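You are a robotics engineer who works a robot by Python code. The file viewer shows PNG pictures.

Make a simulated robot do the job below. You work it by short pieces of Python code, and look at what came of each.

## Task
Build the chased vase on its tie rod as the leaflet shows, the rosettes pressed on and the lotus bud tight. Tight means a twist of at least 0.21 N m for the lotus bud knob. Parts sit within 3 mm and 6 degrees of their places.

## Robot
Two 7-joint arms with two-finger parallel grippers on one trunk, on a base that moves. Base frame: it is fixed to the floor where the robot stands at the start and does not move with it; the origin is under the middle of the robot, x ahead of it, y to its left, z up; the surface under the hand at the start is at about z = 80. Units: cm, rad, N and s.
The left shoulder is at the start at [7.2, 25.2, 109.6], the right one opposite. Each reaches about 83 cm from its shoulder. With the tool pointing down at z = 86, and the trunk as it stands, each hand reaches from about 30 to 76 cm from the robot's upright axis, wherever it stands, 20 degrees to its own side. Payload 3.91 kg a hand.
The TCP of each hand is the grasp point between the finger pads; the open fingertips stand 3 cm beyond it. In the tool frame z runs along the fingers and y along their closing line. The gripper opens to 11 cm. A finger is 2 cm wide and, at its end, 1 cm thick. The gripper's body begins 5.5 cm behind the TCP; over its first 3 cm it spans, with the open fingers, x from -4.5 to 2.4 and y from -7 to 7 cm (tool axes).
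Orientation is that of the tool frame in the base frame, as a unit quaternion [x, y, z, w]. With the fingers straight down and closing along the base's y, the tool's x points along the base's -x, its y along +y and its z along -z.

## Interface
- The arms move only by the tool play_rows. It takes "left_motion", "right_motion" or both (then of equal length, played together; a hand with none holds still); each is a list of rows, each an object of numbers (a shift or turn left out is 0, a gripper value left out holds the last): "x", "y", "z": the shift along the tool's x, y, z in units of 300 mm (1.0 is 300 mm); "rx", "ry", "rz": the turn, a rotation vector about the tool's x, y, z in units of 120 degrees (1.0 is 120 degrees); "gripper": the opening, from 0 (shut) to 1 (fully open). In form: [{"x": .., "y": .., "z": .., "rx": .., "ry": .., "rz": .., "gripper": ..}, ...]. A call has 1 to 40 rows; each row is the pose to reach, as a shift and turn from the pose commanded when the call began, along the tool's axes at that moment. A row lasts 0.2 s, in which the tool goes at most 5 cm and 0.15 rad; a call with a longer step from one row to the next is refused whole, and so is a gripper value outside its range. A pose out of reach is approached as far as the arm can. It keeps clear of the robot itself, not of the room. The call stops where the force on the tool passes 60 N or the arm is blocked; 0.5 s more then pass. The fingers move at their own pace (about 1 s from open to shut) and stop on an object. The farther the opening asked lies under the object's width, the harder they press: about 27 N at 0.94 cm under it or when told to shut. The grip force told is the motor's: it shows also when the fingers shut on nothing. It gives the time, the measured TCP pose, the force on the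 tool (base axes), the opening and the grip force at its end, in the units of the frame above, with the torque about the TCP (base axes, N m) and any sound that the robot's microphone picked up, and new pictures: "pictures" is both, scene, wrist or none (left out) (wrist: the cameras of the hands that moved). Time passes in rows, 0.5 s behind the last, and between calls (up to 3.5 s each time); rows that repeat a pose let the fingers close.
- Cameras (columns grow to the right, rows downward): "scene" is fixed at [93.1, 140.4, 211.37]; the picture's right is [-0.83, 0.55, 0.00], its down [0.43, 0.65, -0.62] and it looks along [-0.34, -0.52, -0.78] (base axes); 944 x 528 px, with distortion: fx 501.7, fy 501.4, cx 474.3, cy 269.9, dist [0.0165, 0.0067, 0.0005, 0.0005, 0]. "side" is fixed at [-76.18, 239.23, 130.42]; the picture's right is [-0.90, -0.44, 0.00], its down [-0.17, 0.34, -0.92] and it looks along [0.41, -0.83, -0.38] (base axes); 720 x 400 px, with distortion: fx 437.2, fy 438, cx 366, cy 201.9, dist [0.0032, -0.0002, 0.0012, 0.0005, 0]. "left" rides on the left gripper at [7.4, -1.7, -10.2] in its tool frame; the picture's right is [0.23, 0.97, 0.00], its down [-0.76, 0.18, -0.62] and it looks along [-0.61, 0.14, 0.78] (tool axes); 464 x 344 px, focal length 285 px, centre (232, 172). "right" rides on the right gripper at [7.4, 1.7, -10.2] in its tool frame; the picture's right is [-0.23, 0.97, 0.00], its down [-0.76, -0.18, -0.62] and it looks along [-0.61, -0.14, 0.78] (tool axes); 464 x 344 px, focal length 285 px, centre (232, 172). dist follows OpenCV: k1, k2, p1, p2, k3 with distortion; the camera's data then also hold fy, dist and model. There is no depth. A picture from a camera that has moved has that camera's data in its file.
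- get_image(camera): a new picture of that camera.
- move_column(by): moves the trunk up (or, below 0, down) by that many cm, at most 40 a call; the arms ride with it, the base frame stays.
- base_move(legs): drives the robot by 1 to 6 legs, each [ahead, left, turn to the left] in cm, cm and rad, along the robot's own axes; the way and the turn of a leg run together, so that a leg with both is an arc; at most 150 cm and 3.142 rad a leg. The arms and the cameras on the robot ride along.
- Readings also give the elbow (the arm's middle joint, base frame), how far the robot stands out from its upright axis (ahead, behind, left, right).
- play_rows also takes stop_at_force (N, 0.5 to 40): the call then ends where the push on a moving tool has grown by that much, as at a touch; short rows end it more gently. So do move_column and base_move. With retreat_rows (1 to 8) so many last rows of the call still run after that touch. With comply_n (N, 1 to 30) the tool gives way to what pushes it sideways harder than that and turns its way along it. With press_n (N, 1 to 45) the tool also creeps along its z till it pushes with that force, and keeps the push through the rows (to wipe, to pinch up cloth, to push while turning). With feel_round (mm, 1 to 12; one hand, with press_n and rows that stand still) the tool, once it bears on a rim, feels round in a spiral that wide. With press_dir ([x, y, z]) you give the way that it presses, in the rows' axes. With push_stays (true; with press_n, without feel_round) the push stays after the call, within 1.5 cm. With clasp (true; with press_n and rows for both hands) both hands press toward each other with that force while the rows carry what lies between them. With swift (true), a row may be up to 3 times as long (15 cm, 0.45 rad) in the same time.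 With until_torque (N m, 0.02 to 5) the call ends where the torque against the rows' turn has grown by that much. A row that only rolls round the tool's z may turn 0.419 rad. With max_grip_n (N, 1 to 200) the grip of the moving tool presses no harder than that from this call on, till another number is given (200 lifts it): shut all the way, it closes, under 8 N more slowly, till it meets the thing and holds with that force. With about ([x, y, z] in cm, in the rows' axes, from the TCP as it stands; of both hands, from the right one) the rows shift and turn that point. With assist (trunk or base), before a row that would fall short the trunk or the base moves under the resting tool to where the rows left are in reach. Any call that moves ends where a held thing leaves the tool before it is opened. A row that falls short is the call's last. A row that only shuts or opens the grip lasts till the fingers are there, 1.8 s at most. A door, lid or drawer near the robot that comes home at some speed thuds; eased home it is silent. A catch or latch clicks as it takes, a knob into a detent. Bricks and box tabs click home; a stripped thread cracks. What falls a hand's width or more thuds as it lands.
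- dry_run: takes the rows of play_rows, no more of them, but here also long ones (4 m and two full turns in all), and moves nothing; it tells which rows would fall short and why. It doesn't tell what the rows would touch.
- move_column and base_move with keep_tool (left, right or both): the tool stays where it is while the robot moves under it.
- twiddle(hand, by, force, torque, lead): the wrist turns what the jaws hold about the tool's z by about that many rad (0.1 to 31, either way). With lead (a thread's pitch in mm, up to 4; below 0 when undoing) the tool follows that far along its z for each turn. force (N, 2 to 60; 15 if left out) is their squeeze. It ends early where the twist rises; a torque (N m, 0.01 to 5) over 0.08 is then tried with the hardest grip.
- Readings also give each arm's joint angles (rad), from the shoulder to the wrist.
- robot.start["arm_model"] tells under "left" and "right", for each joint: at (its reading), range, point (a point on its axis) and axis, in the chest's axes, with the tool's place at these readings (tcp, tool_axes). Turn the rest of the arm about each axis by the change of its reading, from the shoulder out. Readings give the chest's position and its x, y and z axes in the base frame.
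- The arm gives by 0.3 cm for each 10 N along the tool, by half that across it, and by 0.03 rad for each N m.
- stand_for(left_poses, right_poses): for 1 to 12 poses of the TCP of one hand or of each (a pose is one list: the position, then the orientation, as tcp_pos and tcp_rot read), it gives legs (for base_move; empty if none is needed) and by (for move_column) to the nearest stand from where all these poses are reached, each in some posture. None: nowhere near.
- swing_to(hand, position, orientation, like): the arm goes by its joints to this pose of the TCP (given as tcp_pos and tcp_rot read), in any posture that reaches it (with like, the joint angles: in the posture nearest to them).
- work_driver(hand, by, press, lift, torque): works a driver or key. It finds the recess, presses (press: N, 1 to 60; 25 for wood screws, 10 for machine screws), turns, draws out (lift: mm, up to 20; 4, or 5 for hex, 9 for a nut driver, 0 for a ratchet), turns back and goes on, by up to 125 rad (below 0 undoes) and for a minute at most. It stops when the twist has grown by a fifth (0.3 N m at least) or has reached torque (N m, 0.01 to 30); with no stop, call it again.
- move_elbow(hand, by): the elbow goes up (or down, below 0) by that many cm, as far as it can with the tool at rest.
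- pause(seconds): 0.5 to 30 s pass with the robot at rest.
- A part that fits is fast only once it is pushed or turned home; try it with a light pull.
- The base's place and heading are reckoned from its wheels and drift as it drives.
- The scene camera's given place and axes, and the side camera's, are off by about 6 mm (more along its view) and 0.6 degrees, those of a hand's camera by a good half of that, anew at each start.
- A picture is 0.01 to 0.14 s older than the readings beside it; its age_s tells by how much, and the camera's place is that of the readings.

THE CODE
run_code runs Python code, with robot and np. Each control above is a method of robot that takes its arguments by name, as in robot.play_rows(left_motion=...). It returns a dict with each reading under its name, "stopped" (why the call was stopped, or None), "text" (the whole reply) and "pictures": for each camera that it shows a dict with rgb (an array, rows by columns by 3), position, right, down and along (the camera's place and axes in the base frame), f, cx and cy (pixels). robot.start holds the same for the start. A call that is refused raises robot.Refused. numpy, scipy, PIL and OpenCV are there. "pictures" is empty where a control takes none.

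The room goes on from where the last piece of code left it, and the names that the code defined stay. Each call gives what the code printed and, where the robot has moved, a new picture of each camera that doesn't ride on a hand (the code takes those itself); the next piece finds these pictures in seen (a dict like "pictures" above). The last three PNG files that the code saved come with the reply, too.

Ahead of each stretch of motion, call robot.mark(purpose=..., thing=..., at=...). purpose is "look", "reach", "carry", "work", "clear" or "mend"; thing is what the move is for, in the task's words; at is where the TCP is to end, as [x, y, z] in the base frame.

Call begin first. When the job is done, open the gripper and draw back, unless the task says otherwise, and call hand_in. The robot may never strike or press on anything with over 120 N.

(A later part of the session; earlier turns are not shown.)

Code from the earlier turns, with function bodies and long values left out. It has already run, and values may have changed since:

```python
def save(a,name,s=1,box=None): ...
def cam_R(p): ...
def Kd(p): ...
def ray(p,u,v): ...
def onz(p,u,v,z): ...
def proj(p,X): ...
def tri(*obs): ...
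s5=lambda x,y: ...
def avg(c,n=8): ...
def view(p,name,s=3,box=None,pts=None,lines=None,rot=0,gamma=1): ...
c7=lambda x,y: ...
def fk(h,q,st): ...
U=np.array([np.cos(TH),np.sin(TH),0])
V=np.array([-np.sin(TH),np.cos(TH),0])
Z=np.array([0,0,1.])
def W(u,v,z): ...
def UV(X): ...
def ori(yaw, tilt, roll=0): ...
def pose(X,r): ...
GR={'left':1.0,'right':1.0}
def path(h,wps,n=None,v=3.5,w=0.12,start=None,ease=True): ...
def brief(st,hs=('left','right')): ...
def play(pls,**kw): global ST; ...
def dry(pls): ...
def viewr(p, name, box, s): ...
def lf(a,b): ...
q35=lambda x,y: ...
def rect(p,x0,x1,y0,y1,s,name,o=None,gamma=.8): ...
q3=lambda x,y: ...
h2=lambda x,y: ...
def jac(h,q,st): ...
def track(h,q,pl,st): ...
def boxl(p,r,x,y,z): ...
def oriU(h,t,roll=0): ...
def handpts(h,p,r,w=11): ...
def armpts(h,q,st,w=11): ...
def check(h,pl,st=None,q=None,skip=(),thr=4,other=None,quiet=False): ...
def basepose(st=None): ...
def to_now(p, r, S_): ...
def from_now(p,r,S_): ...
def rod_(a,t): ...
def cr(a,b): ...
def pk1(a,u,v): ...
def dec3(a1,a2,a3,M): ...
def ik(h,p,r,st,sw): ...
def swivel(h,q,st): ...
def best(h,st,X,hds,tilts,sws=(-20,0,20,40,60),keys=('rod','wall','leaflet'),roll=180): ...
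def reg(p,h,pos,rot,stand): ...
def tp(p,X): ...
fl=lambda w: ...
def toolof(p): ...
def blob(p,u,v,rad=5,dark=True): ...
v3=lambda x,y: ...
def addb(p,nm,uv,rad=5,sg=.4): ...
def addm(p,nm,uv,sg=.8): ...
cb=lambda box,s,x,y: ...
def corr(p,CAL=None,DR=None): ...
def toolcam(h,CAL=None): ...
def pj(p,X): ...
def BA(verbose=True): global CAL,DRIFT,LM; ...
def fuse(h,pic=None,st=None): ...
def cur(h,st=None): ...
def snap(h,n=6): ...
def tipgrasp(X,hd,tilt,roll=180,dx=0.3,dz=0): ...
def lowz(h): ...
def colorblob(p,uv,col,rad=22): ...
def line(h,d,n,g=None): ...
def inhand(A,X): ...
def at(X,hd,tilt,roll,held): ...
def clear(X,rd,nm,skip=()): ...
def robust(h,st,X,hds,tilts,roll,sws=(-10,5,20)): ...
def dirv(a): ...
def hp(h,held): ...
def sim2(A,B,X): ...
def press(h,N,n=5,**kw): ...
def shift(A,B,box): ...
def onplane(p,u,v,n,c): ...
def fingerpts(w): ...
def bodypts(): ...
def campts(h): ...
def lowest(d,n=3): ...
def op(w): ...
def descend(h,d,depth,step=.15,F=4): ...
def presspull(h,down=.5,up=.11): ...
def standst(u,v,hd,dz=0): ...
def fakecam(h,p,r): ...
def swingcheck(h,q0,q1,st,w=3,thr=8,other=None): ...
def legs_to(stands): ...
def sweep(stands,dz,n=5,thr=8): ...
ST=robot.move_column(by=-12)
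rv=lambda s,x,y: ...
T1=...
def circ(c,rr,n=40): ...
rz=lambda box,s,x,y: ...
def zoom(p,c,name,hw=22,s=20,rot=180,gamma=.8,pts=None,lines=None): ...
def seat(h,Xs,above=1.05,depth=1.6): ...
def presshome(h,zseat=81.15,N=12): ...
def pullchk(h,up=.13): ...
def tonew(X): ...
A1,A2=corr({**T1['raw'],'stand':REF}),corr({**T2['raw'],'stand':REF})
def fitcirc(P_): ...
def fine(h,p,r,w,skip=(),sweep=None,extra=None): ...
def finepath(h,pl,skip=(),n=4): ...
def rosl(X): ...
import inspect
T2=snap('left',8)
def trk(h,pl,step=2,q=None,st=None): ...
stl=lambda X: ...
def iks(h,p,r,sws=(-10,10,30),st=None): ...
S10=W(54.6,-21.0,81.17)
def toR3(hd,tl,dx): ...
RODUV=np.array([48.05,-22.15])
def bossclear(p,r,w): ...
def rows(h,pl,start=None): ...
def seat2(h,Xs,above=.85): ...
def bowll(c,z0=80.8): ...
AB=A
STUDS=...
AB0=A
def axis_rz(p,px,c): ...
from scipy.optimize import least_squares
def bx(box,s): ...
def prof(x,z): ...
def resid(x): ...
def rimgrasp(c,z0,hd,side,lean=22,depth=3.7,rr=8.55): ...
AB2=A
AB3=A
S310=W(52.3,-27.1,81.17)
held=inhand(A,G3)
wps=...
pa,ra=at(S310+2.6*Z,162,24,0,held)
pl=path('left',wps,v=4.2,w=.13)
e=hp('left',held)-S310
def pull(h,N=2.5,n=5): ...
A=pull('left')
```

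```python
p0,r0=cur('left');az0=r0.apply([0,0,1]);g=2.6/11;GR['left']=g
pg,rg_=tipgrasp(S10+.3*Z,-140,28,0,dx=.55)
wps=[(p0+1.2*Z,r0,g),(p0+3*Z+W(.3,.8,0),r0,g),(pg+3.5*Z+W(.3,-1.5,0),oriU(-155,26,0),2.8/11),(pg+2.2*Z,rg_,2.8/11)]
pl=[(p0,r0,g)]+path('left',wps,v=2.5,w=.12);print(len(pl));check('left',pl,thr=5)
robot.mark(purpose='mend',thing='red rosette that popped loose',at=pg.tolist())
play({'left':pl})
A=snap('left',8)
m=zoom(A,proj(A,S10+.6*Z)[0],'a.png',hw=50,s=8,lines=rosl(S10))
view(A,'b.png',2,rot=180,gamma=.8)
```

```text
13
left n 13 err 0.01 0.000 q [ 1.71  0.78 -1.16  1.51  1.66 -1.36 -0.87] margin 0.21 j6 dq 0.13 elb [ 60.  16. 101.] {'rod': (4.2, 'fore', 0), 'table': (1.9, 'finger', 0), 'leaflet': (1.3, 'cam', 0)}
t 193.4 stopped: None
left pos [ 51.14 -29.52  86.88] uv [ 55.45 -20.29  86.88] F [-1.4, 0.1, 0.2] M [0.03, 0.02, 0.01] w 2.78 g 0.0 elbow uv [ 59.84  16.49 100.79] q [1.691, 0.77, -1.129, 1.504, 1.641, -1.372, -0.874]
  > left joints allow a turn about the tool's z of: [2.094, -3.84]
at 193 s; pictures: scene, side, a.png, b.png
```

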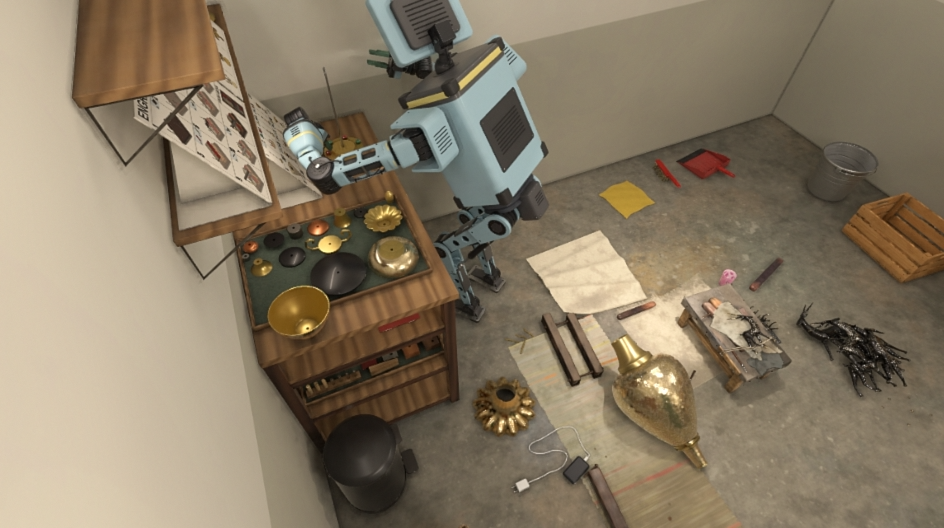

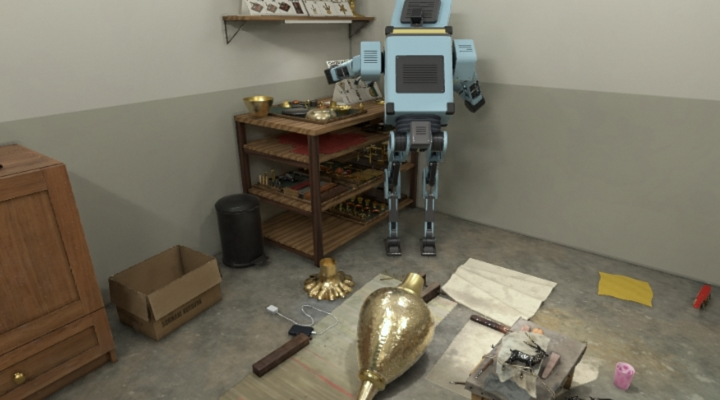

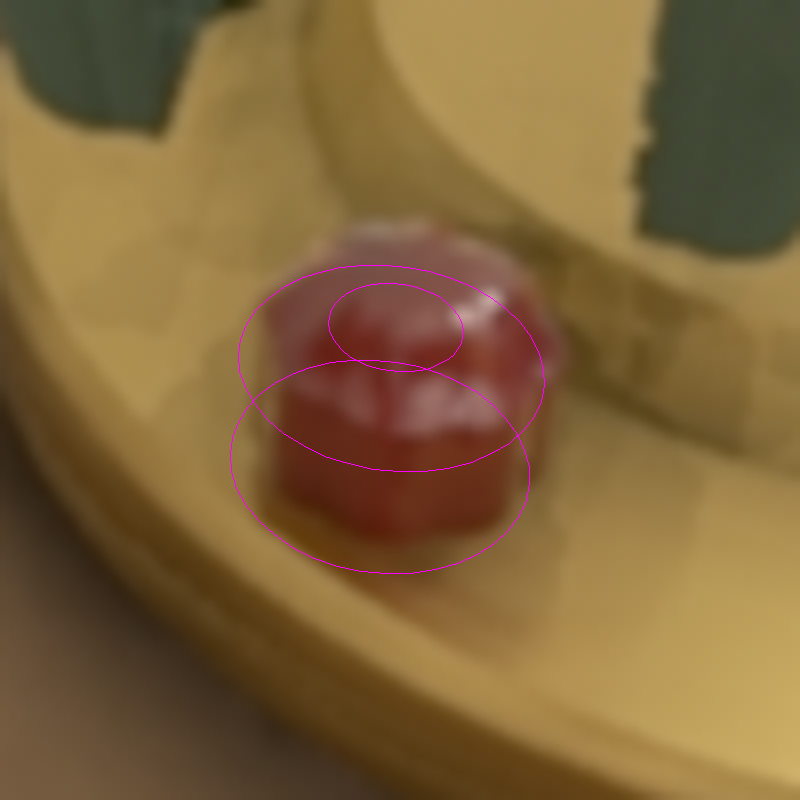

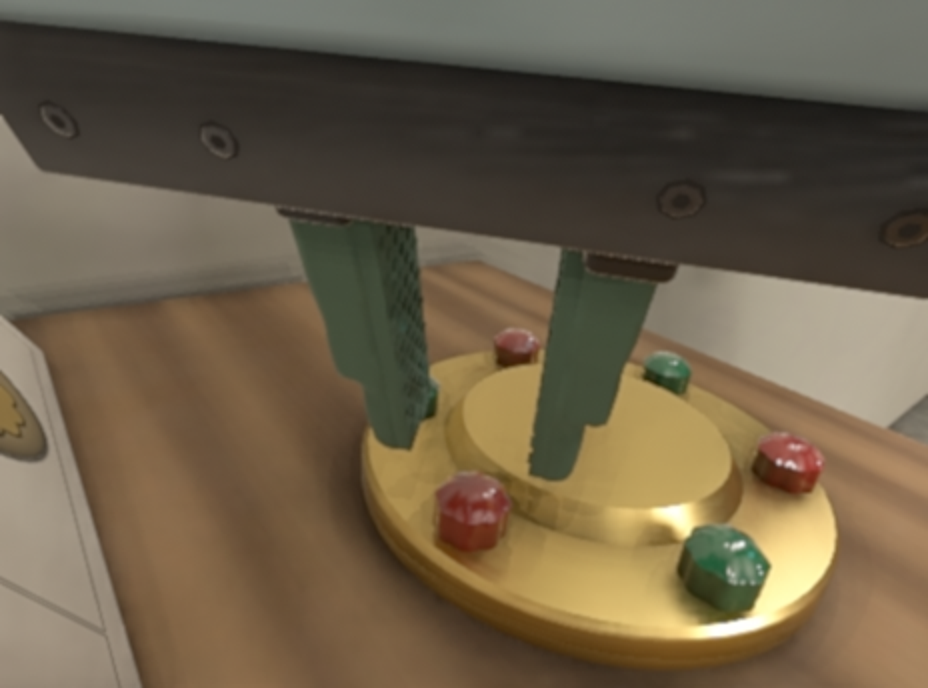

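```python
X10=S10+W(-.08,.07,.25)
pg,rg_=tipgrasp(X10+.22*Z,-140,28,0,dx=.55)
play({'left':path('left',[(pg,rg_)],v=.7,ease=False)},stop_at_force=5)
A=snap('left');print(lowz('left'),inhand(A,X10))
if ST['stopped'] is None and abs(inhand(A,X10)[1])<.15:
    p,r=cur('left');play({'left':[(p,r,0.0)]})
    A=snap('left');held=inhand(A,X10);print(held,lowz('left'));held[1]=0
    m=zoom(A,proj(A,S10+.6*Z)[0],'b.png',hw=50,s=8,lines=rosl(X10))
    press('left',12,n=3,feel_round=2)
    A=snap('left');print('held at',UV(hp('left',held)))
m=zoom(A,proj(A,S10+.6*Z)[0],'a.png',hw=50,s=8,lines=rosl(X10-.25*Z))
```

```text
t 194.7 stopped: None
left pos [ 51.07 -29.39  84.58] uv [ 55.36 -20.17  84.58] F [0.2, 0.6, -0.9] M [0.02, 0.03, 0.0] w 2.78 g 0.1 elbow uv [59.83 16.09 99.99] q [1.672, 0.766, -1.168, 1.489, 1.63, -1.328, -0.887]
  > left joints allow a turn about the tool's z of: [2.094, -3.84]
81.5602730652348 [ 0.44 -0.1   3.39]
t 195.7 stopped: None
left pos [ 51.09 -29.54  84.69] uv [ 55.41 -20.32  84.69] F [0.3, 0.1, 0.3] M [0.0, -0.02, -0.01] w 2.0 g 26.5 elbow uv [59.83 16.09 99.99] q [1.672, 0.764, -1.166, 1.485, 1.637, -1.332, -0.887]
  > left joints allow a turn about the tool's z of: [2.094, -3.84]
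[ 0.56 -0.09  3.43] 81.64104208399742
t 197.2 stopped: stopped in row 3 (left hand): it sank and bears again, or is held from two sides; the commanded pose is now the measured one
left pos [ 51.09 -29.43  84.53] uv [ 55.39 -20.21  84.53] F [-1.6, 0.7, 2.4] M [0.0, 0.03, -0.04] w 2.0 g 27.3 elbow uv [59.84 16.04 99.97] q [1.663, 0.764, -1.159, 1.484, 1.641, -1.328, -0.897]
  > left joints allow a turn about the tool's z of: [2.094, -3.84]
  > the left tool went since the first touch: [0.02, 0.04, -0.09]
  > heard: snap
  > stopped in row 3 (left hand): it sank and bears again, or is held from two sides; the commanded pose is now the measured one
held at [ 54.46 -20.89  81.25]
at 197 s; pictures: scene, side, b.png, a.png
```

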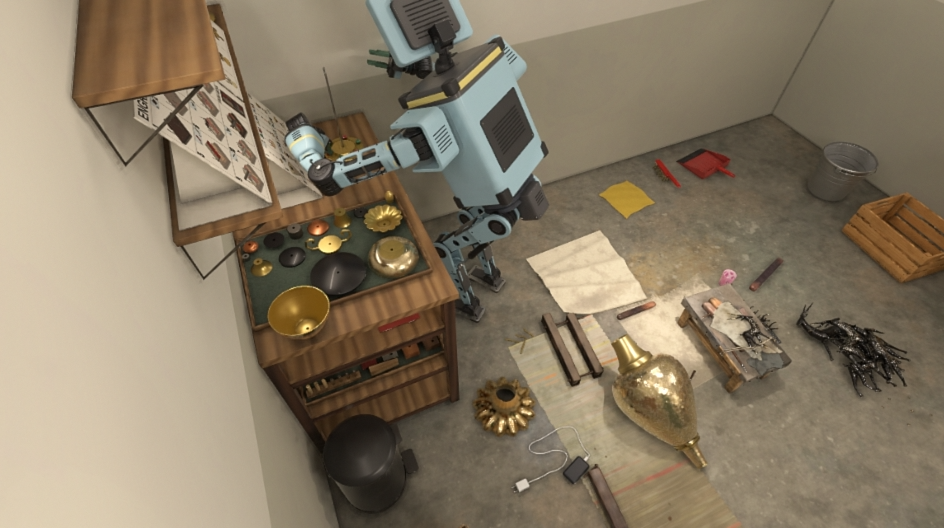

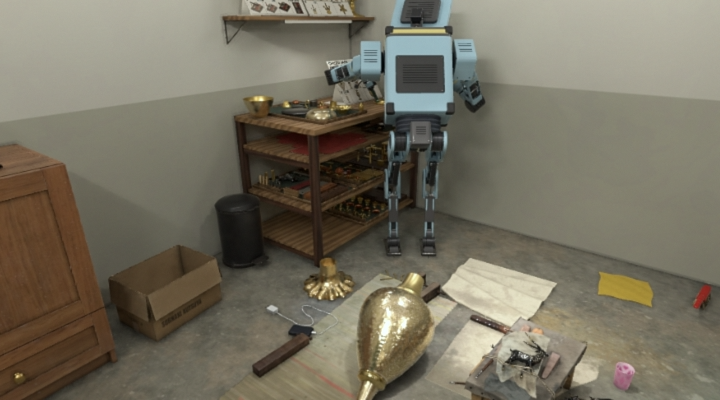

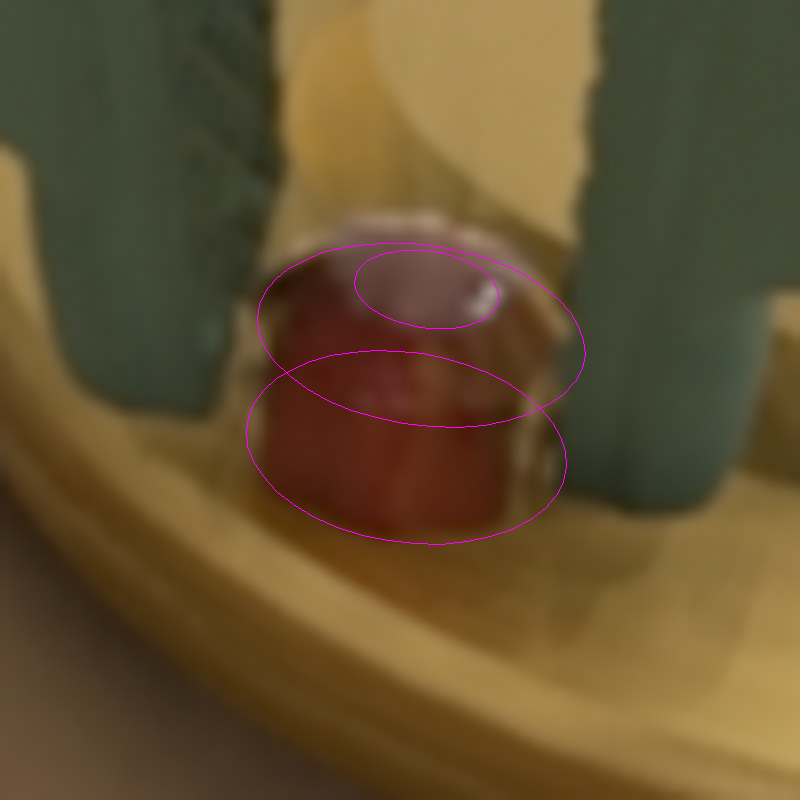

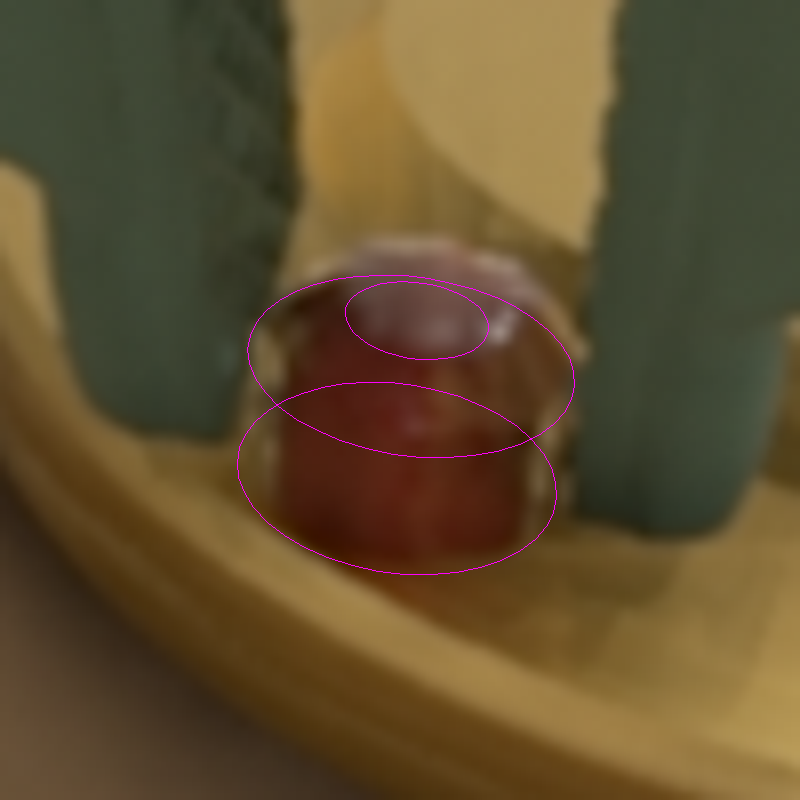

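```python
A=pull('left')
S=avg('scene',12);S['hand']='scene';S=corr(S)
BD=W(78.75,28.45,80.8)
def dl(c,prof_): return [circ(c+z*Z,r_) for r_,z in prof_]
zoom(AB2,proj(AB2,BD)[0],'a.png',hw=90,s=5,lines=dl(BD,[(4.42,0),(4.42,.3),(.45,1.3)]))
zoom(AB0,proj(AB0,BD)[0],'b.png',hw=90,s=5,lines=dl(BD,[(4.42,0),(4.42,.3),(.45,1.3)]))
zoom(T2,proj(T2,BD)[0],'c.png',hw=45,s=10)
```

```text
t 198.4 stopped: None
left pos [ 51.08 -29.44  84.54] uv [ 55.38 -20.22  84.54] F [-1.2, 1.2, 0.2] M [0.02, 0.0, -0.04] w 2.0 g 26.7 elbow uv [59.63 16.11 99.82] q [1.663, 0.764, -1.159, 1.485, 1.639, -1.332, -0.894]
  > left joints allow a turn about the tool's z of: [2.094, -3.84]
held at [ 54.5  -20.91  81.29]
at 198 s; pictures: scene, side, a.png, b.png, c.png
```

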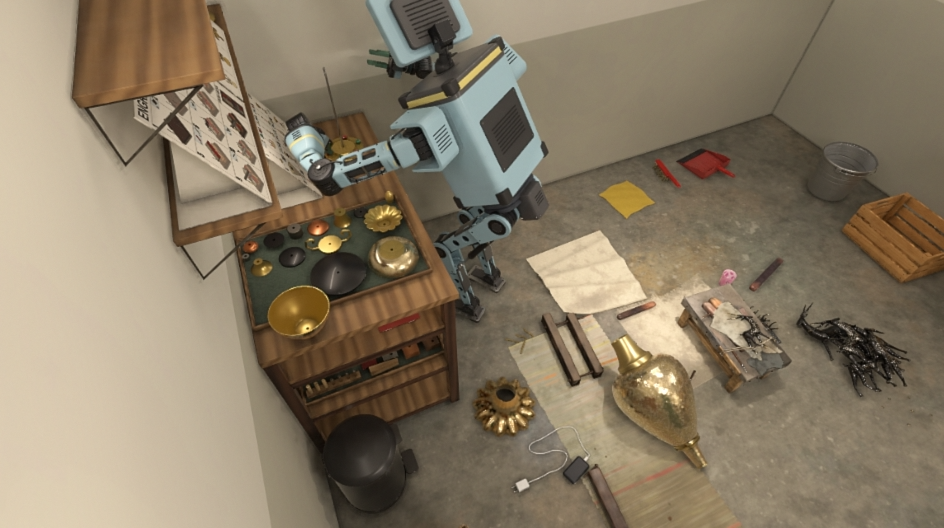

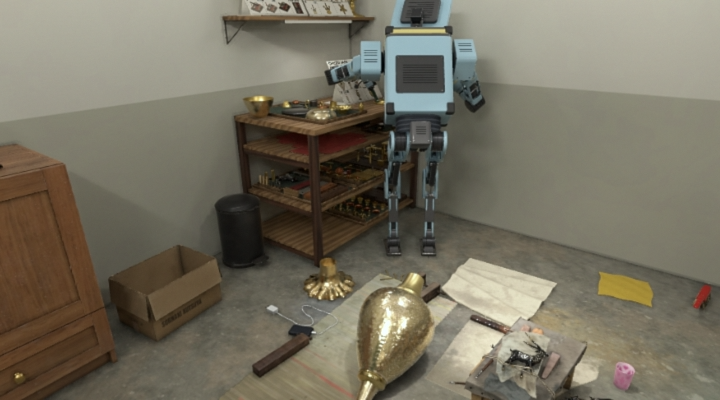

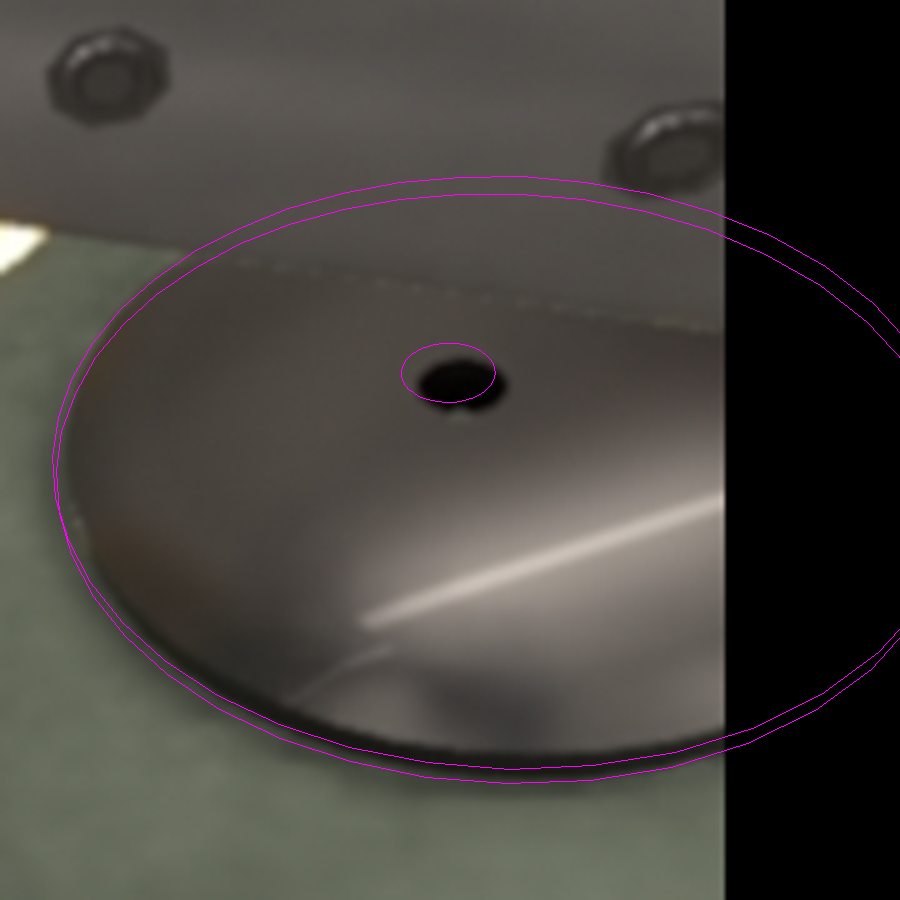

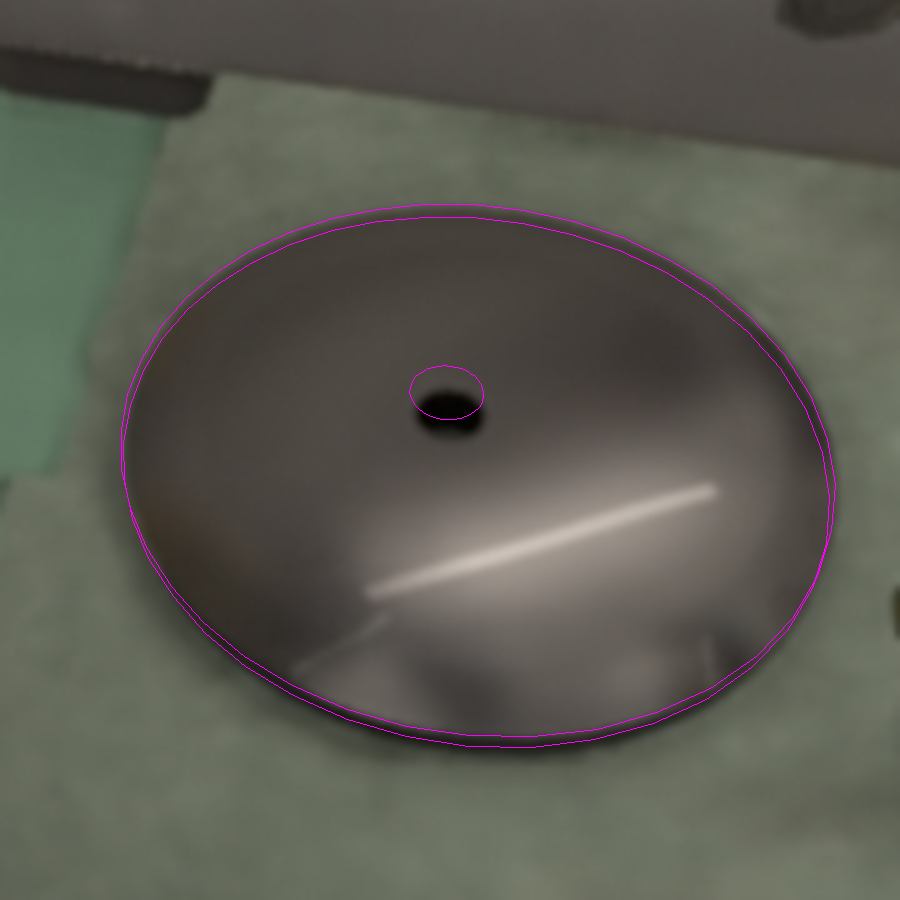

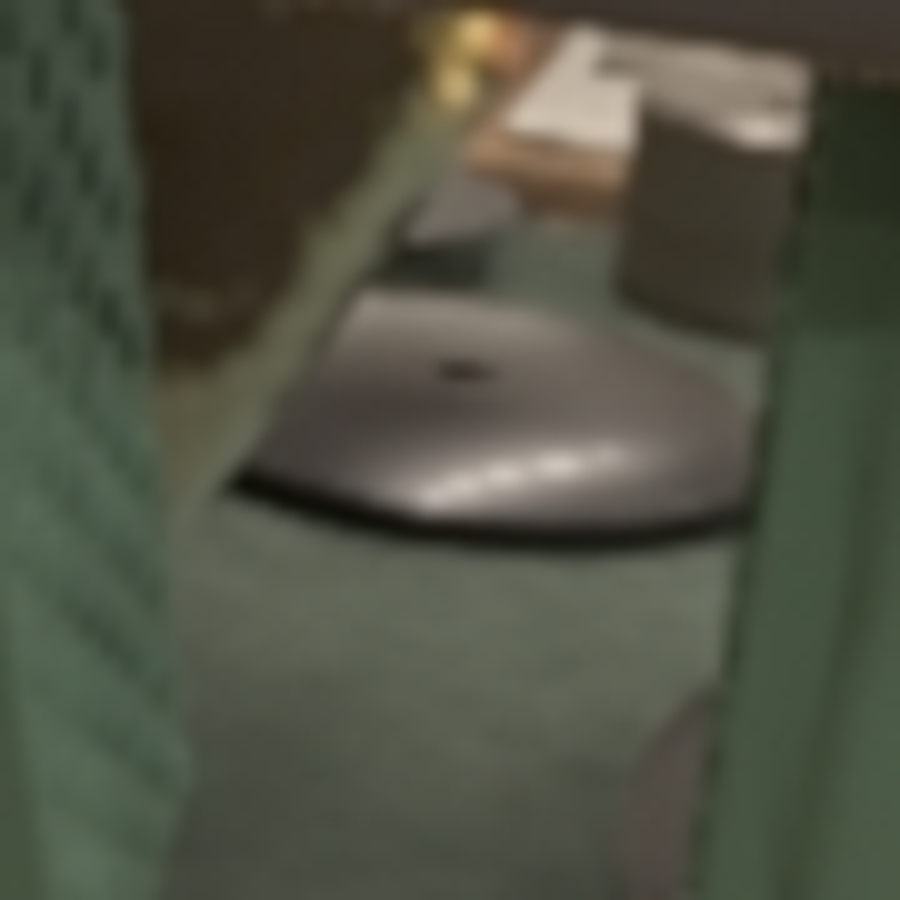

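```python
def rodclear(p,r,w,h='left'):
    X=p+r.apply(np.vstack([bodypts(),campts(h),[(-4.5,0,-5.5)]]));Q=np.c_[X@U,X@V];return round(float(np.hypot(Q[:,0]-RODUV[0],Q[:,1]-RODUV[1]).min()-.39),2)
for tl in (36,38,40,42):
    p,r=tipgrasp(W(*RODUV,82),-80,tl,0,dx=.05);print(tl,rodclear(p,r,9))
    for hd in range(-130,60,10):
        pg,rg_=tipgrasp(BD+.02*Z,hd,tl,0,dx=.05)
        f=fine('left',pg,rg_,9.8,skip=('blkdome',));o=iks('left',pg,rg_,(10,))
        if min(f.values())>.3 and o: print('    ',hd,lowest(f,3),o[0][1:3])
```

```text
36 0.25
     -130 [('h2', 1.7), ('saucer', 1.76), ('bell', 2.25)] ([0.42, 1.48, -0.12, 0.84, 2.2, -1.66, -2.12], 0.35)
     -120 [('h2', 0.76), ('bell', 1.59), ('belltop', 1.75)] ([2.83, 1.7, -2.53, 0.96, 2.24, -1.54, -1.95], 0.03)
     -30 [('h2', 1.02), ('cyl', 2.57), ('bigblk', 3.47)] ([2.15, 2.09, -1.92, 1.88, 1.25, -0.68, 0.34], 0.48)
     -20 [('h2', 1.22), ('cyl', 2.33), ('saucer', 2.98)] ([2.14, 2.07, -1.92, 1.93, 1.04, -0.75, 0.68], 0.49)
     -10 [('h2', 1.22), ('cyl', 2.18), ('saucer', 2.22)] ([2.14, 2.04, -1.93, 1.97, 0.89, -0.86, 0.98], 0.52)
     0 [('h2', 1.22), ('saucer', 1.63), ('cyl', 1.82)] ([2.14, 2.0, -1.94, 1.99, 0.8, -0.99, 1.22], 0.52)
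     10 [('h2', 1.22), ('saucer', 1.36), ('cyl', 1.76)] ([2.15, 1.94, -1.94, 1.99, 0.77, -1.12, 1.43], 0.52)
     20 [('h2', 1.22), ('saucer', 1.45), ('cyl', 2.11)] ([2.16, 1.88, -1.95, 1.98, 0.76, -1.25, 1.61], 0.53)
     30 [('h2', 1.22), ('saucer', 1.41), ('cyl', 2.62)] ([2.19, 1.82, -1.97, 1.94, 0.79, -1.36, 1.77], 0.57)
     40 [('h2', 0.5), ('saucer', 1.47), ('cyl', 2.74)] ([2.23, 1.76, -2.01, 1.89, 0.83, -1.47, 1.91], 0.54)
38 0.6
     -130 [('h2', 1.74), ('saucer', 1.8), ('belltop', 2.1)] ([0.63, 1.47, -0.34, 0.78, 2.22, -1.7, -2.15], 0.31)
     -30 [('h2', 0.81), ('cyl', 2.58), ('bigblk', 2.98)] ([2.16, 2.11, -1.94, 1.89, 1.21, -0.64, 0.35], 0.46)
     -20 [('h2', 1.0), ('cyl', 2.35), ('saucer', 3.01)] ([2.15, 2.09, -1.94, 1.95, 0.99, -0.72, 0.72], 0.48)
     -10 [('h2', 1.0), ('cyl', 2.18), ('h1', 2.26)] ([2.15, 2.06, -1.95, 1.99, 0.83, -0.84, 1.01], 0.51)
     0 [('h2', 1.0), ('saucer', 1.67), ('cyl', 1.8)] ([2.16, 2.01, -1.96, 2.01, 0.74, -0.98, 1.26], 0.5)
     10 [('h2', 1.0), ('saucer', 1.39), ('cyl', 1.65)] ([2.17, 1.95, -1.97, 2.01, 0.71, -1.12, 1.46], 0.5)
     20 [('h2', 1.0), ('saucer', 1.45), ('cyl', 1.94)] ([2.18, 1.89, -1.98, 2.0, 0.71, -1.26, 1.64], 0.52)
     30 [('h2', 1.0), ('saucer', 1.41), ('cyl', 2.4)] ([2.21, 1.82, -2.01, 1.96, 0.74, -1.38, 1.79], 0.55)
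     40 [('h2', 0.32), ('saucer', 1.45), ('cyl', 2.47)] ([2.27, 1.75, -2.06, 1.91, 0.79, -1.49, 1.94], 0.51)
40 0.95
     -130 [('h2', 1.78), ('saucer', 1.85), ('belltop', 1.9)] ([0.82, 1.45, -0.53, 0.71, 2.24, -1.74, -2.18], 0.27)
     -30 [('h2', 0.61), ('bigblk', 2.49), ('cyl', 2.59)] ([2.17, 2.12, -1.96, 1.9, 1.18, -0.61, 0.37], 0.44)
     -20 [('h2', 0.77), ('cyl', 2.37), ('bigblk', 2.6)] ([2.17, 2.11, -1.96, 1.96, 0.93, -0.69, 0.75], 0.46)
     -10 [('h2', 0.77), ('h1', 1.66), ('cyl', 2.18)] ([2.17, 2.07, -1.97, 2.01, 0.77, -0.82, 1.05], 0.49)
     0 [('h2', 0.77), ('saucer', 1.71), ('cyl', 1.78)] ([2.17, 2.02, -1.98, 2.03, 0.68, -0.97, 1.29], 0.48)
     10 [('h2', 0.77), ('saucer', 1.41), ('cyl', 1.55)] ([2.18, 1.96, -2.0, 2.03, 0.65, -1.12, 1.49], 0.48)
     20 [('h2', 0.77), ('saucer', 1.45), ('cyl', 1.78)] ([2.2, 1.89, -2.02, 2.01, 0.66, -1.27, 1.66], 0.5)
     30 [('h2', 0.77), ('saucer', 1.41), ('cyl', 2.17)] ([2.24, 1.82, -2.05, 1.98, 0.69, -1.4, 1.82], 0.52)
42 1.3
     -130 [('belltop', 1.7), ('h2', 1.82), ('saucer', 1.89)] ([0.98, 1.42, -0.69, 0.64, 2.26, -1.78, -2.21], 0.23)
     -30 [('h2', 0.42), ('bigblk', 1.99), ('cyl', 2.6)] ([2.18, 2.14, -1.98, 1.91, 1.14, -0.57, 0.39], 0.42)
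     -20 [('h2', 0.54), ('bigblk', 2.12), ('cyl', 2.4)] ([2.18, 2.12, -1.99, 1.98, 0.87, -0.67, 0.79], 0.44)
     -10 [('h2', 0.54), ('h1', 1.06), ('cyl', 2.18)] ([2.18, 2.08, -2.0, 2.02, 0.7, -0.81, 1.09], 0.48)
     0 [('h2', 0.54), ('h1', 1.2), ('saucer', 1.75)] ([2.19, 2.03, -2.01, 2.05, 0.62, -0.97, 1.33], 0.47)
     10 [('h2', 0.54), ('saucer', 1.44), ('cyl', 1.46)] ([2.2, 1.97, -2.03, 2.05, 0.59, -1.13, 1.53], 0.46)
     20 [('h2', 0.54), ('saucer', 1.45), ('cyl', 1.6)] ([2.23, 1.89, -2.05, 2.03, 0.6, -1.28, 1.69], 0.48)
     30 [('h2', 0.54), ('saucer', 1.4), ('cyl', 1.94)] ([2.27, 1.82, -2.09, 1.99, 0.64, -1.41, 1.84], 0.48)
at 198 s; pictures: none, as the robot has not moved
```

```python
B=snap('right',12);print(UV(B['position']))
RT=W(48.01,-22.17,116.4)
zoom(B,proj(B,RT-1*Z)[0],'a.png',hw=25,s=16,rot=-90,gamma=.7,lines=[circ(RT,.39),circ(RT-2*Z,.39)])
for hd in(-40,-55,-70,-85,-100):
    print(hd)
    for z in(120,100,82):
        p,r=tipgrasp(W(*RODUV,z),hd,39,0,dx=.05)
        o=iks('left',p,r,(-10,15))
        ro=armpts('right',ST['right_joint angles'],ST,3)
        X,rd,nm=handpts('left',p,r,9);D=(np.linalg.norm(X[:,None]-ro[0][None],axis=2)-rd[:,None]-ro[1][None]).min()
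        print('   ',z,round(D,1),[(x[0],x[1],x[2]) for x in o])
```

```text
[ 18.27 -32.94 108.15]
-40
    120 15.0 [(15, [2.79, 0.5, -1.6, 1.69, 1.54, -1.69, 1.37], 0.18)]
    100 9.0 [(-10, [2.07, 0.56, -1.29, 2.04, 0.97, -1.86, 1.53], 0.15), (15, [2.49, 0.57, -1.77, 2.04, 1.2, -1.52, 1.71], 0.47)]
    82 13.4 [(-10, [1.75, 0.58, -1.49, 2.02, 0.58, -1.64, 1.63], 0.36), (15, [2.16, 0.52, -1.97, 2.02, 0.78, -1.4, 1.92], 0.49)]
-55
    120 15.4 [(-10, [2.46, 0.54, -1.16, 1.74, 1.35, -1.84, 1.1], 0.17), (15, [2.84, 0.59, -1.66, 1.74, 1.62, -1.49, 1.13], 0.13)]
    100 10.5 [(-10, [2.06, 0.66, -1.28, 2.1, 1.01, -1.67, 1.29], 0.34), (15, [2.53, 0.67, -1.81, 2.1, 1.2, -1.32, 1.47], 0.42)]
    82 16.7 [(-10, [1.71, 0.69, -1.46, 2.08, 0.59, -1.45, 1.38], 0.44), (15, [2.17, 0.63, -1.98, 2.08, 0.71, -1.21, 1.69], 0.44)]
-70
    120 15.3 [(-10, [2.49, 0.63, -1.2, 1.75, 1.48, -1.66, 0.85], 0.35), (15, [2.89, 0.66, -1.74, 1.75, 1.75, -1.31, 0.84], 0.08)]
    100 12.0 [(-10, [2.06, 0.76, -1.27, 2.11, 1.11, -1.47, 1.02], 0.41), (15, [2.57, 0.76, -1.87, 2.11, 1.26, -1.11, 1.18], 0.4)]
    82 19.8 [(-10, [1.68, 0.78, -1.41, 2.09, 0.66, -1.24, 1.09], 0.43), (15, [2.17, 0.73, -1.99, 2.09, 0.71, -0.99, 1.42], 0.43)]
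-85
    120 15.7 [(-10, [2.51, 0.7, -1.25, 1.72, 1.64, -1.51, 0.56], 0.45), (15, [2.93, 0.71, -1.82, 1.72, 1.93, -1.17, 0.48], 0.04)]
    100 13.5 [(-10, [2.06, 0.84, -1.27, 2.07, 1.25, -1.29, 0.7], 0.44), (15, [2.6, 0.83, -1.92, 2.07, 1.41, -0.91, 0.8], 0.37)]
    82 21.3 [(-10, [1.65, 0.85, -1.35, 2.05, 0.82, -1.06, 0.73], 0.46), (15, [2.18, 0.81, -2.0, 2.05, 0.82, -0.77, 1.06], 0.46)]
-100
    120 16.5 [(-10, [2.53, 0.73, -1.3, 1.65, 1.82, -1.42, 0.23], 0.44), (15, [2.94, 0.73, -1.89, 1.65, 2.15, -1.11, 0.09], 0.02)]
    100 15.2 [(-10, [2.06, 0.88, -1.28, 2.0, 1.45, -1.17, 0.33], 0.51), (15, [2.61, 0.86, -1.97, 2.0, 1.67, -0.79, 0.33], 0.35)]
    82 22.9 [(-10, [1.63, 0.88, -1.31, 1.98, 1.07, -0.93, 0.31], 0.53), (15, [2.18, 0.85, -1.99, 1.98, 1.11, -0.6, 0.56], 0.53)]
at 198 s; pictures: a.png
```

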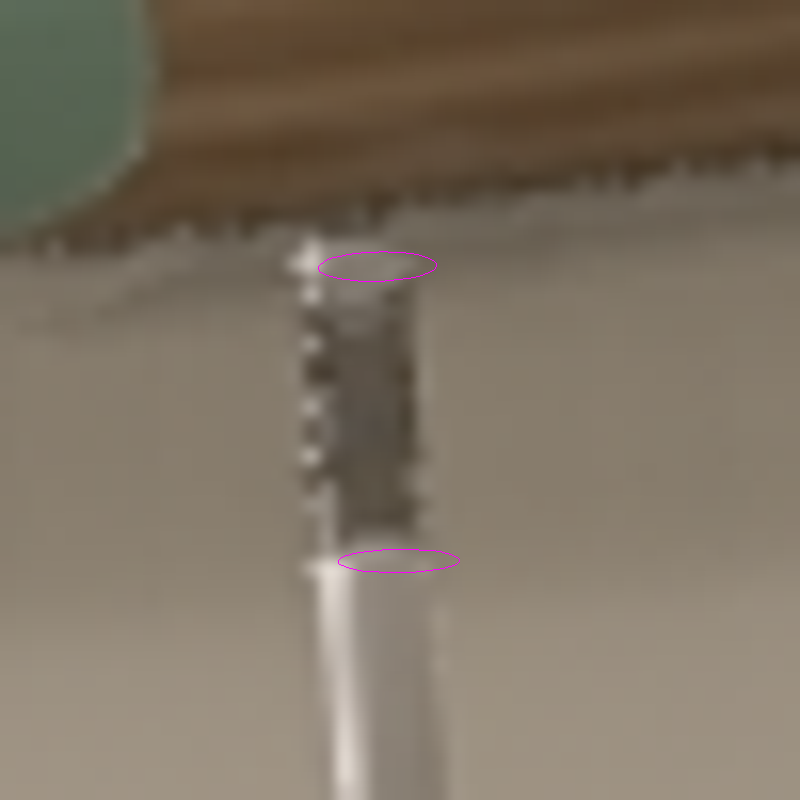

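```python
BD=W(78.72,28.42,80.8)
p0,r0=cur('left');az0=r0.apply([0,0,1]);g=2.7/11;GR['left']=g;G=9.9/11
pg,rg_=tipgrasp(BD+.03*Z,-15,39,0,dx=.05);az=rg_.apply([0,0,1])
wps=[(p0+1.2*Z-az0*.3,r0,g),(p0+4*Z+W(0,1.5,0),r0,g),(W(56.5,-11,92),oriU(-122,24,0),g),(W(60,2,95),oriU(-92,18,0),.4),(W(69,20,95),oriU(-45,26,0),.7),(pg-az*7+Z,oriU(-18,37,0),G),(pg-az*4,rg_,G)]
pl=[(p0,r0,g)]+path('left',wps,v=4.2,w=.13);print(len(pl))
trk('left',pl,5);finepath('left',pl+[(pg,rg_,G)],skip=('blkdome',));check('left',pl,thr=5)
pr,rr=cur('right');plR=[(pr,rr,1.0)]*len(pl)
print(dry({'left':pl+[(pg,rg_,G)]}))
robot.mark(purpose='reach',thing='small black dome',at=pg.tolist())
play({'left':pl,'right':plR})
A=snap('left',8);ABD=A
view(A,'a.png',2.5,rot=180,gamma=.8,lines=dl(BD,[(4.42,0),(4.42,.3),(.43,1.0)]))
```

```text
22
0 [ 55. -20.  85.] [ 1.66  0.77 -1.16  1.49  1.64 -1.33 -0.89] sw -16 d 51 e 0.0 [ 60.  16. 100.]
5 [57. -9. 93.] [ 1.71  1.14 -1.1   1.95  1.62 -1.37 -0.37] sw -11 d 41 e 0.0 [ 61.  28. 105.]
10 [62.  6. 95.] [ 1.69  1.66 -1.08  2.22  1.62 -1.28  0.07] sw -1 d 34 e 0.0 [ 55.  43. 111.]
15 [69. 20. 95.] [ 1.69  2.08 -1.25  2.19  1.57 -1.    0.32] sw 11 d 35 e 0.0 [ 46.  51. 116.]
20 [74. 30. 88.] [ 1.8   2.17 -1.66  2.12  0.97 -0.7   0.94] sw 19 d 37 e 0.0 [ 43.  53. 114.]
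21 [75. 29. 87.] [ 1.83  2.14 -1.71  2.09  0.9  -0.7   1.01] sw 19 d 37 e 0.0 [ 43.  53. 113.]
[('h2', (0.9, 22)), ('cyl', (2.19, 22)), ('h1', (2.23, 22)), ('saucer', (2.61, 22))]
left n 22 err 0.03 0.000 q [ 1.83  2.14 -1.71  2.09  0.9  -0.7   1.01] margin 0.28 j4 dq 0.20 elb [ 43.  53. 113.] {'table': (2.1, 'finger', 0), 'leaflet': (2.3, 'cam', 0), 'h1': (3.5, 'cam', 21), 'h2': (2.6, 'finger', 21), 'cyl': (3.5, 'finger', 21), 'blkdome': (4.5, 'finger', 21)}
every row is in reach
t 203.9 stopped: None
left pos [79.05 16.   86.91] uv [75.12 29.35 86.91] F [-0.2, 0.2, -0.2] M [-0.03, 0.03, -0.01] w 9.92 g 0.1 elbow uv [ 43.43  52.64 113.4 ] q [1.82, 2.138, -1.705, 2.096, 0.895, -0.696, 1.018]
right pos [ 22.9  -30.73 113.43] uv [ 27.84 -26.34 113.43] F [-0.7, -0.1, -0.7] M [-0.01, 0.01, 0.0] w 10.97 g 0.2 elbow uv [-11.48 -29.62  85.35] q [1.098, 0.447, -0.569, 2.41, 0.311, -0.6, -1.042]
  > left joints allow a turn about the tool's z of: [6.283, -2.618]
  > right joints allow a turn about the tool's z of: [2.094, -4.014]
at 204 s; pictures: scene, side, a.png
```

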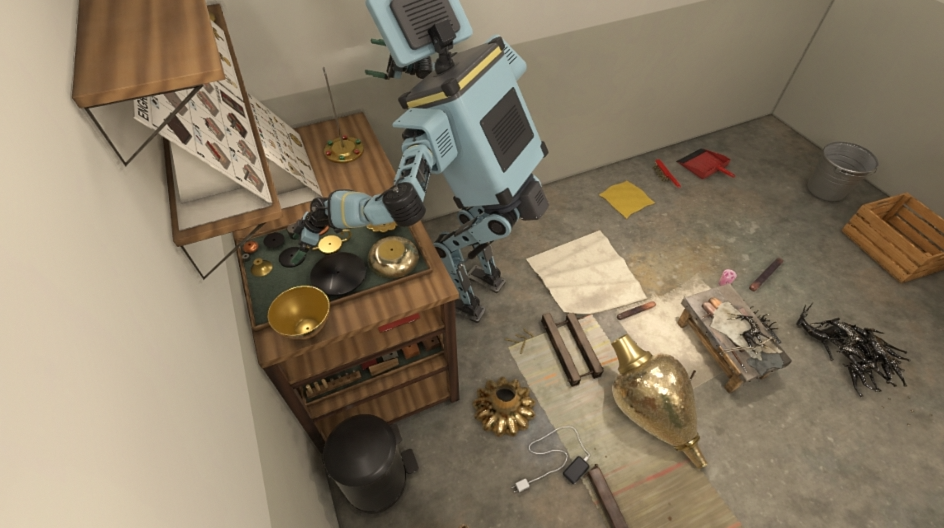

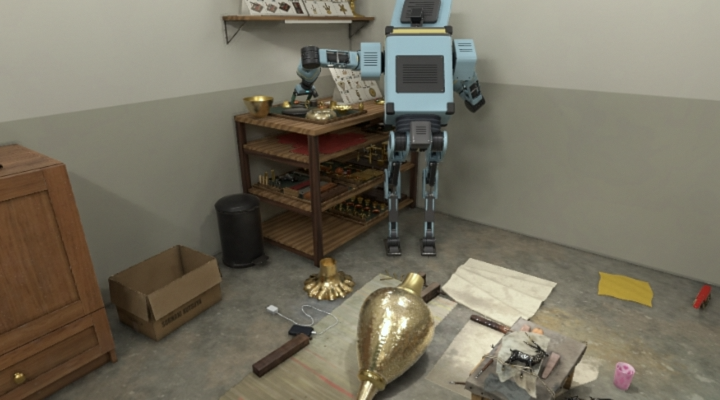

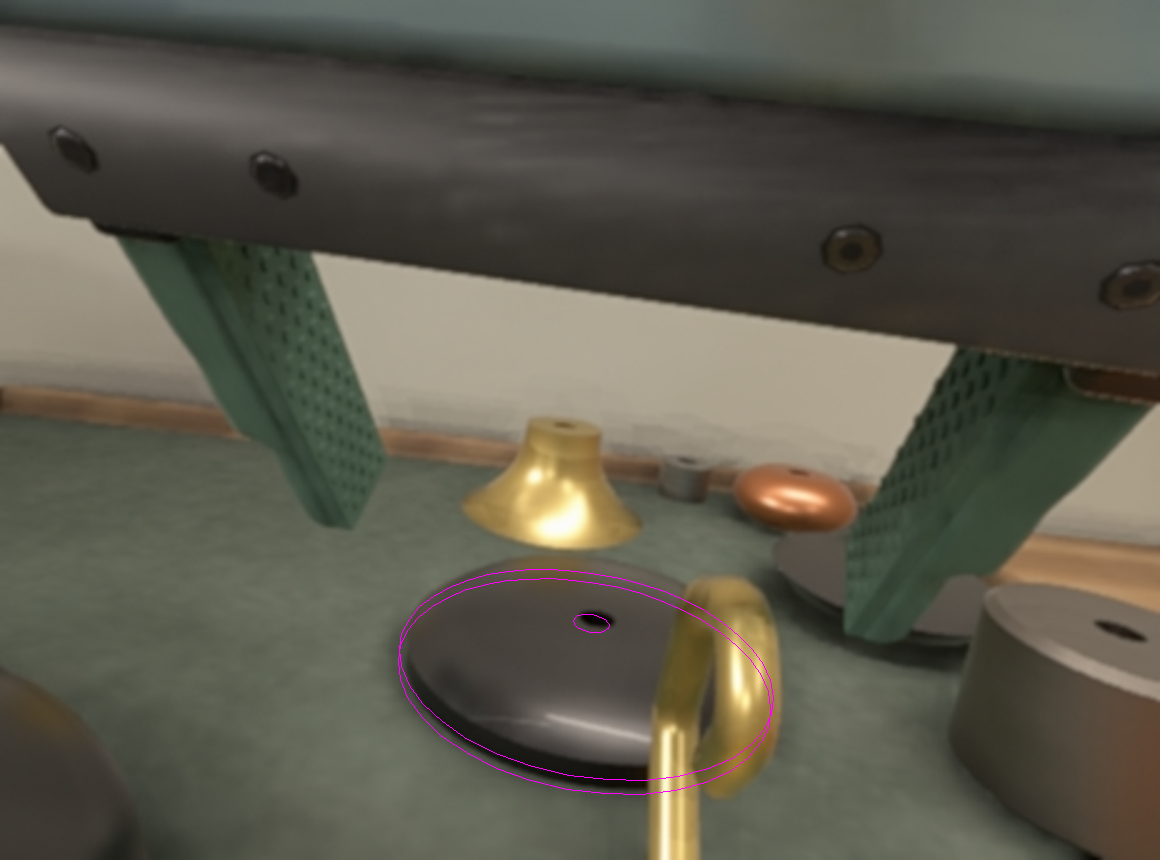

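```python
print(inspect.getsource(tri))
def holes(X,pics,rad=None,dark=True):
    ob=[]
    for p_ in pics:
        c=proj(p_,X)[0];d=(X-p_['position'])@p_['along'];rr_=rad or int(np.ceil(.45*285/d))+2
        try: ob.append((p_,blob(p_,c[0],c[1],rr_,dark)))
        except Exception as e: print('x',e)
    A_=np.zeros((3,3));b_=np.zeros(3)
    for p_,px in ob:
        o,d=ray(p_,*px);M=np.eye(3)-np.outer(d,d);A_+=M;b_+=M@o
    P=np.linalg.solve(A_,b_);print('tri',UV(P),[np.round(proj(p_,P)[0]-px,1).tolist() for p_,px in ob]);print([UV(onz(p_,*px,P[2]))[:2].round(2).tolist() for p_,px in ob]);return P,ob
Ph,ob=holes(BD+1.0*Z,[ABD,AB,AB0,AB2,AB3,T1,A2])
view(ABD,'a.png',6,box=(145,15,315,135),rot=180,gamma=.6)
```

```text
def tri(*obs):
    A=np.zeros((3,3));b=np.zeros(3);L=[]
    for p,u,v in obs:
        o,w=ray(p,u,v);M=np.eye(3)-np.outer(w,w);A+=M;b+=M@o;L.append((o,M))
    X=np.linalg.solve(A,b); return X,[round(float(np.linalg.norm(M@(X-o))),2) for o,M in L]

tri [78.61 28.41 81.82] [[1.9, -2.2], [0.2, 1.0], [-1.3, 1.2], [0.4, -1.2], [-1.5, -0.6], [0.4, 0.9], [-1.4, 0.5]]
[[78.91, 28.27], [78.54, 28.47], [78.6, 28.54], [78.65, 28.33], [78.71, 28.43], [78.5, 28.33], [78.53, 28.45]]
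at 204 s; pictures: a.png
```

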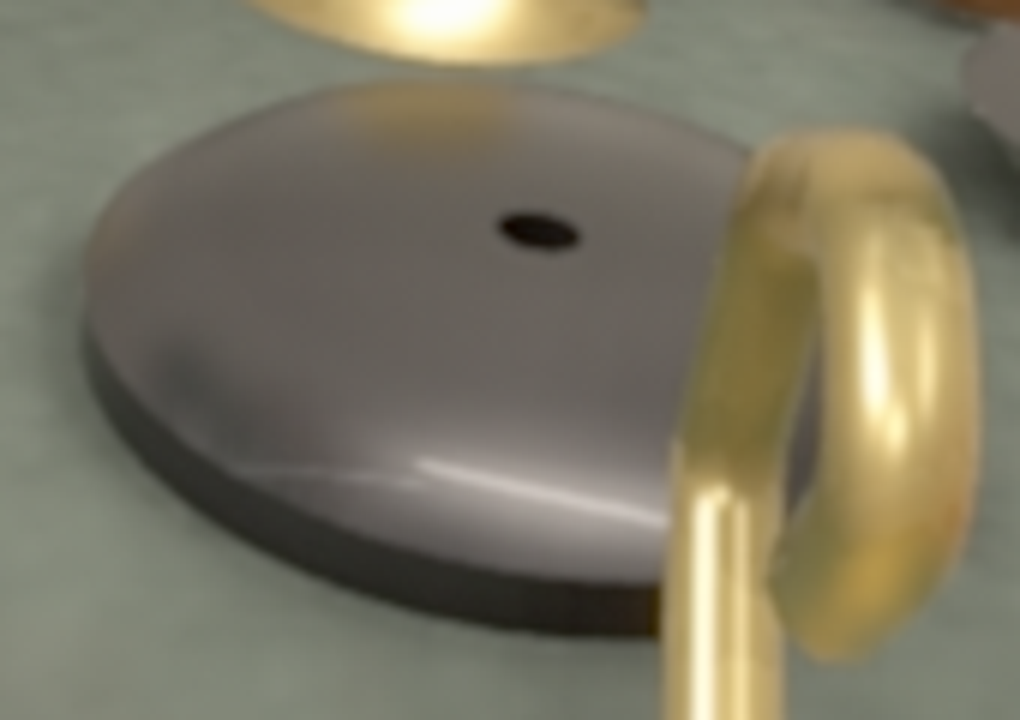

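```python
def fitrings(p_,groups,x0,free):
    """groups: list of (pixels, rname, zname); x0 dict with u,v,z0 and names"""
    def res(x):
        d=dict(x0);d.update(zip(free,x));o=[]
        for px,rn,zn in groups:
            for q in px:
                P=UV(onz(p_,*q,d['z0']+(d[zn] if zn else 0)));o.append(np.hypot(P[0]-d['u'],P[1]-d['v'])-(d[rn] if rn else 0))
        return o
    f=least_squares(res,[x0[k] for k in free]);d=dict(x0);d.update(zip(free,f.x));print({k:round(float(v),2) for k,v in d.items()},np.round(f.fun,2));return d
m_=bx((145,15,315,135),6)
top=[m_(*q) for q in [(86,285),(150,410),(300,520),(450,568),(620,585),(200,135),(330,88),(470,78),(650,110)]]
bot=[m_(*q) for q in [(83,345),(150,475),(300,575),(450,622),(620,637)]]
d=fitrings(ABD,[(top,'r','b'),(bot,'r',None)],dict(u=78.7,v=28.4,z0=80.8,r=4.42,b=.5),['u','v','r','b'])
d=fitrings(ABD,[(top,'r','b'),(bot,'r',None)],dict(u=78.7,v=28.4,z0=80.8,r=4.42,b=.5),['u','v','z0','b'])
for z in (81.8,81.9,82.0):print(z,UV(onz(ABD,*ob[0][1],z)))
```

```text
{'u': 79.06, 'v': 28.05, 'z0': 80.8, 'r': 4.68, 'b': 0.49} [-0.02  0.01  0.09  0.04 -0.08 -0.18  0.    0.13 -0.01 -0.01  0.07  0.07 -0.   -0.11]
{'u': 78.17, 'v': 28.21, 'z0': 81.33, 'r': 4.42, 'b': 0.46} [-0.02  0.01  0.08  0.03 -0.08 -0.17 -0.    0.12 -0.02 -0.01  0.07  0.06  0.   -0.11]
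81.8 [78.95 28.26 81.8 ]
81.9 [78.76 28.29 81.9 ]
82.0 [78.57 28.33 82.  ]
at 204 s; pictures: none, as the robot has not moved
```

```python
BD=W(78.72,28.33,80.8)
pg,rg_=tipgrasp(BD+.06*Z,-15,39,0,dx=.05);az=rg_.apply([0,0,1])
pl=path('left',[(pg-az*1.8,rg_),(pg,rg_)],v=.9)
play({'left':pl},stop_at_force=4)
A=snap('left',8);print(lowz('left'),inhand(A,BD))
view(A,'a.png',2.5,rot=180,gamma=.8,lines=dl(BD,[(4.42,0),(4.42,.48),(.43,1.1)]))
```

```text
t 206.3 stopped: None
left pos [81.38 14.89 83.71] uv [77.61 28.66 83.71] F [-0.2, 1.1, 2.3] M [-0.03, 0.02, 0.04] w 9.91 g 0.2 elbow uv [ 46.11  51.44 112.19] q [1.845, 2.033, -1.789, 1.979, 0.846, -0.649, 1.054]
  > left joints allow a turn about the tool's z of: [6.283, -2.443]
80.8387345136764 [ 0.97 -0.01  2.99]
at 206 s; pictures: scene, side, a.png
```

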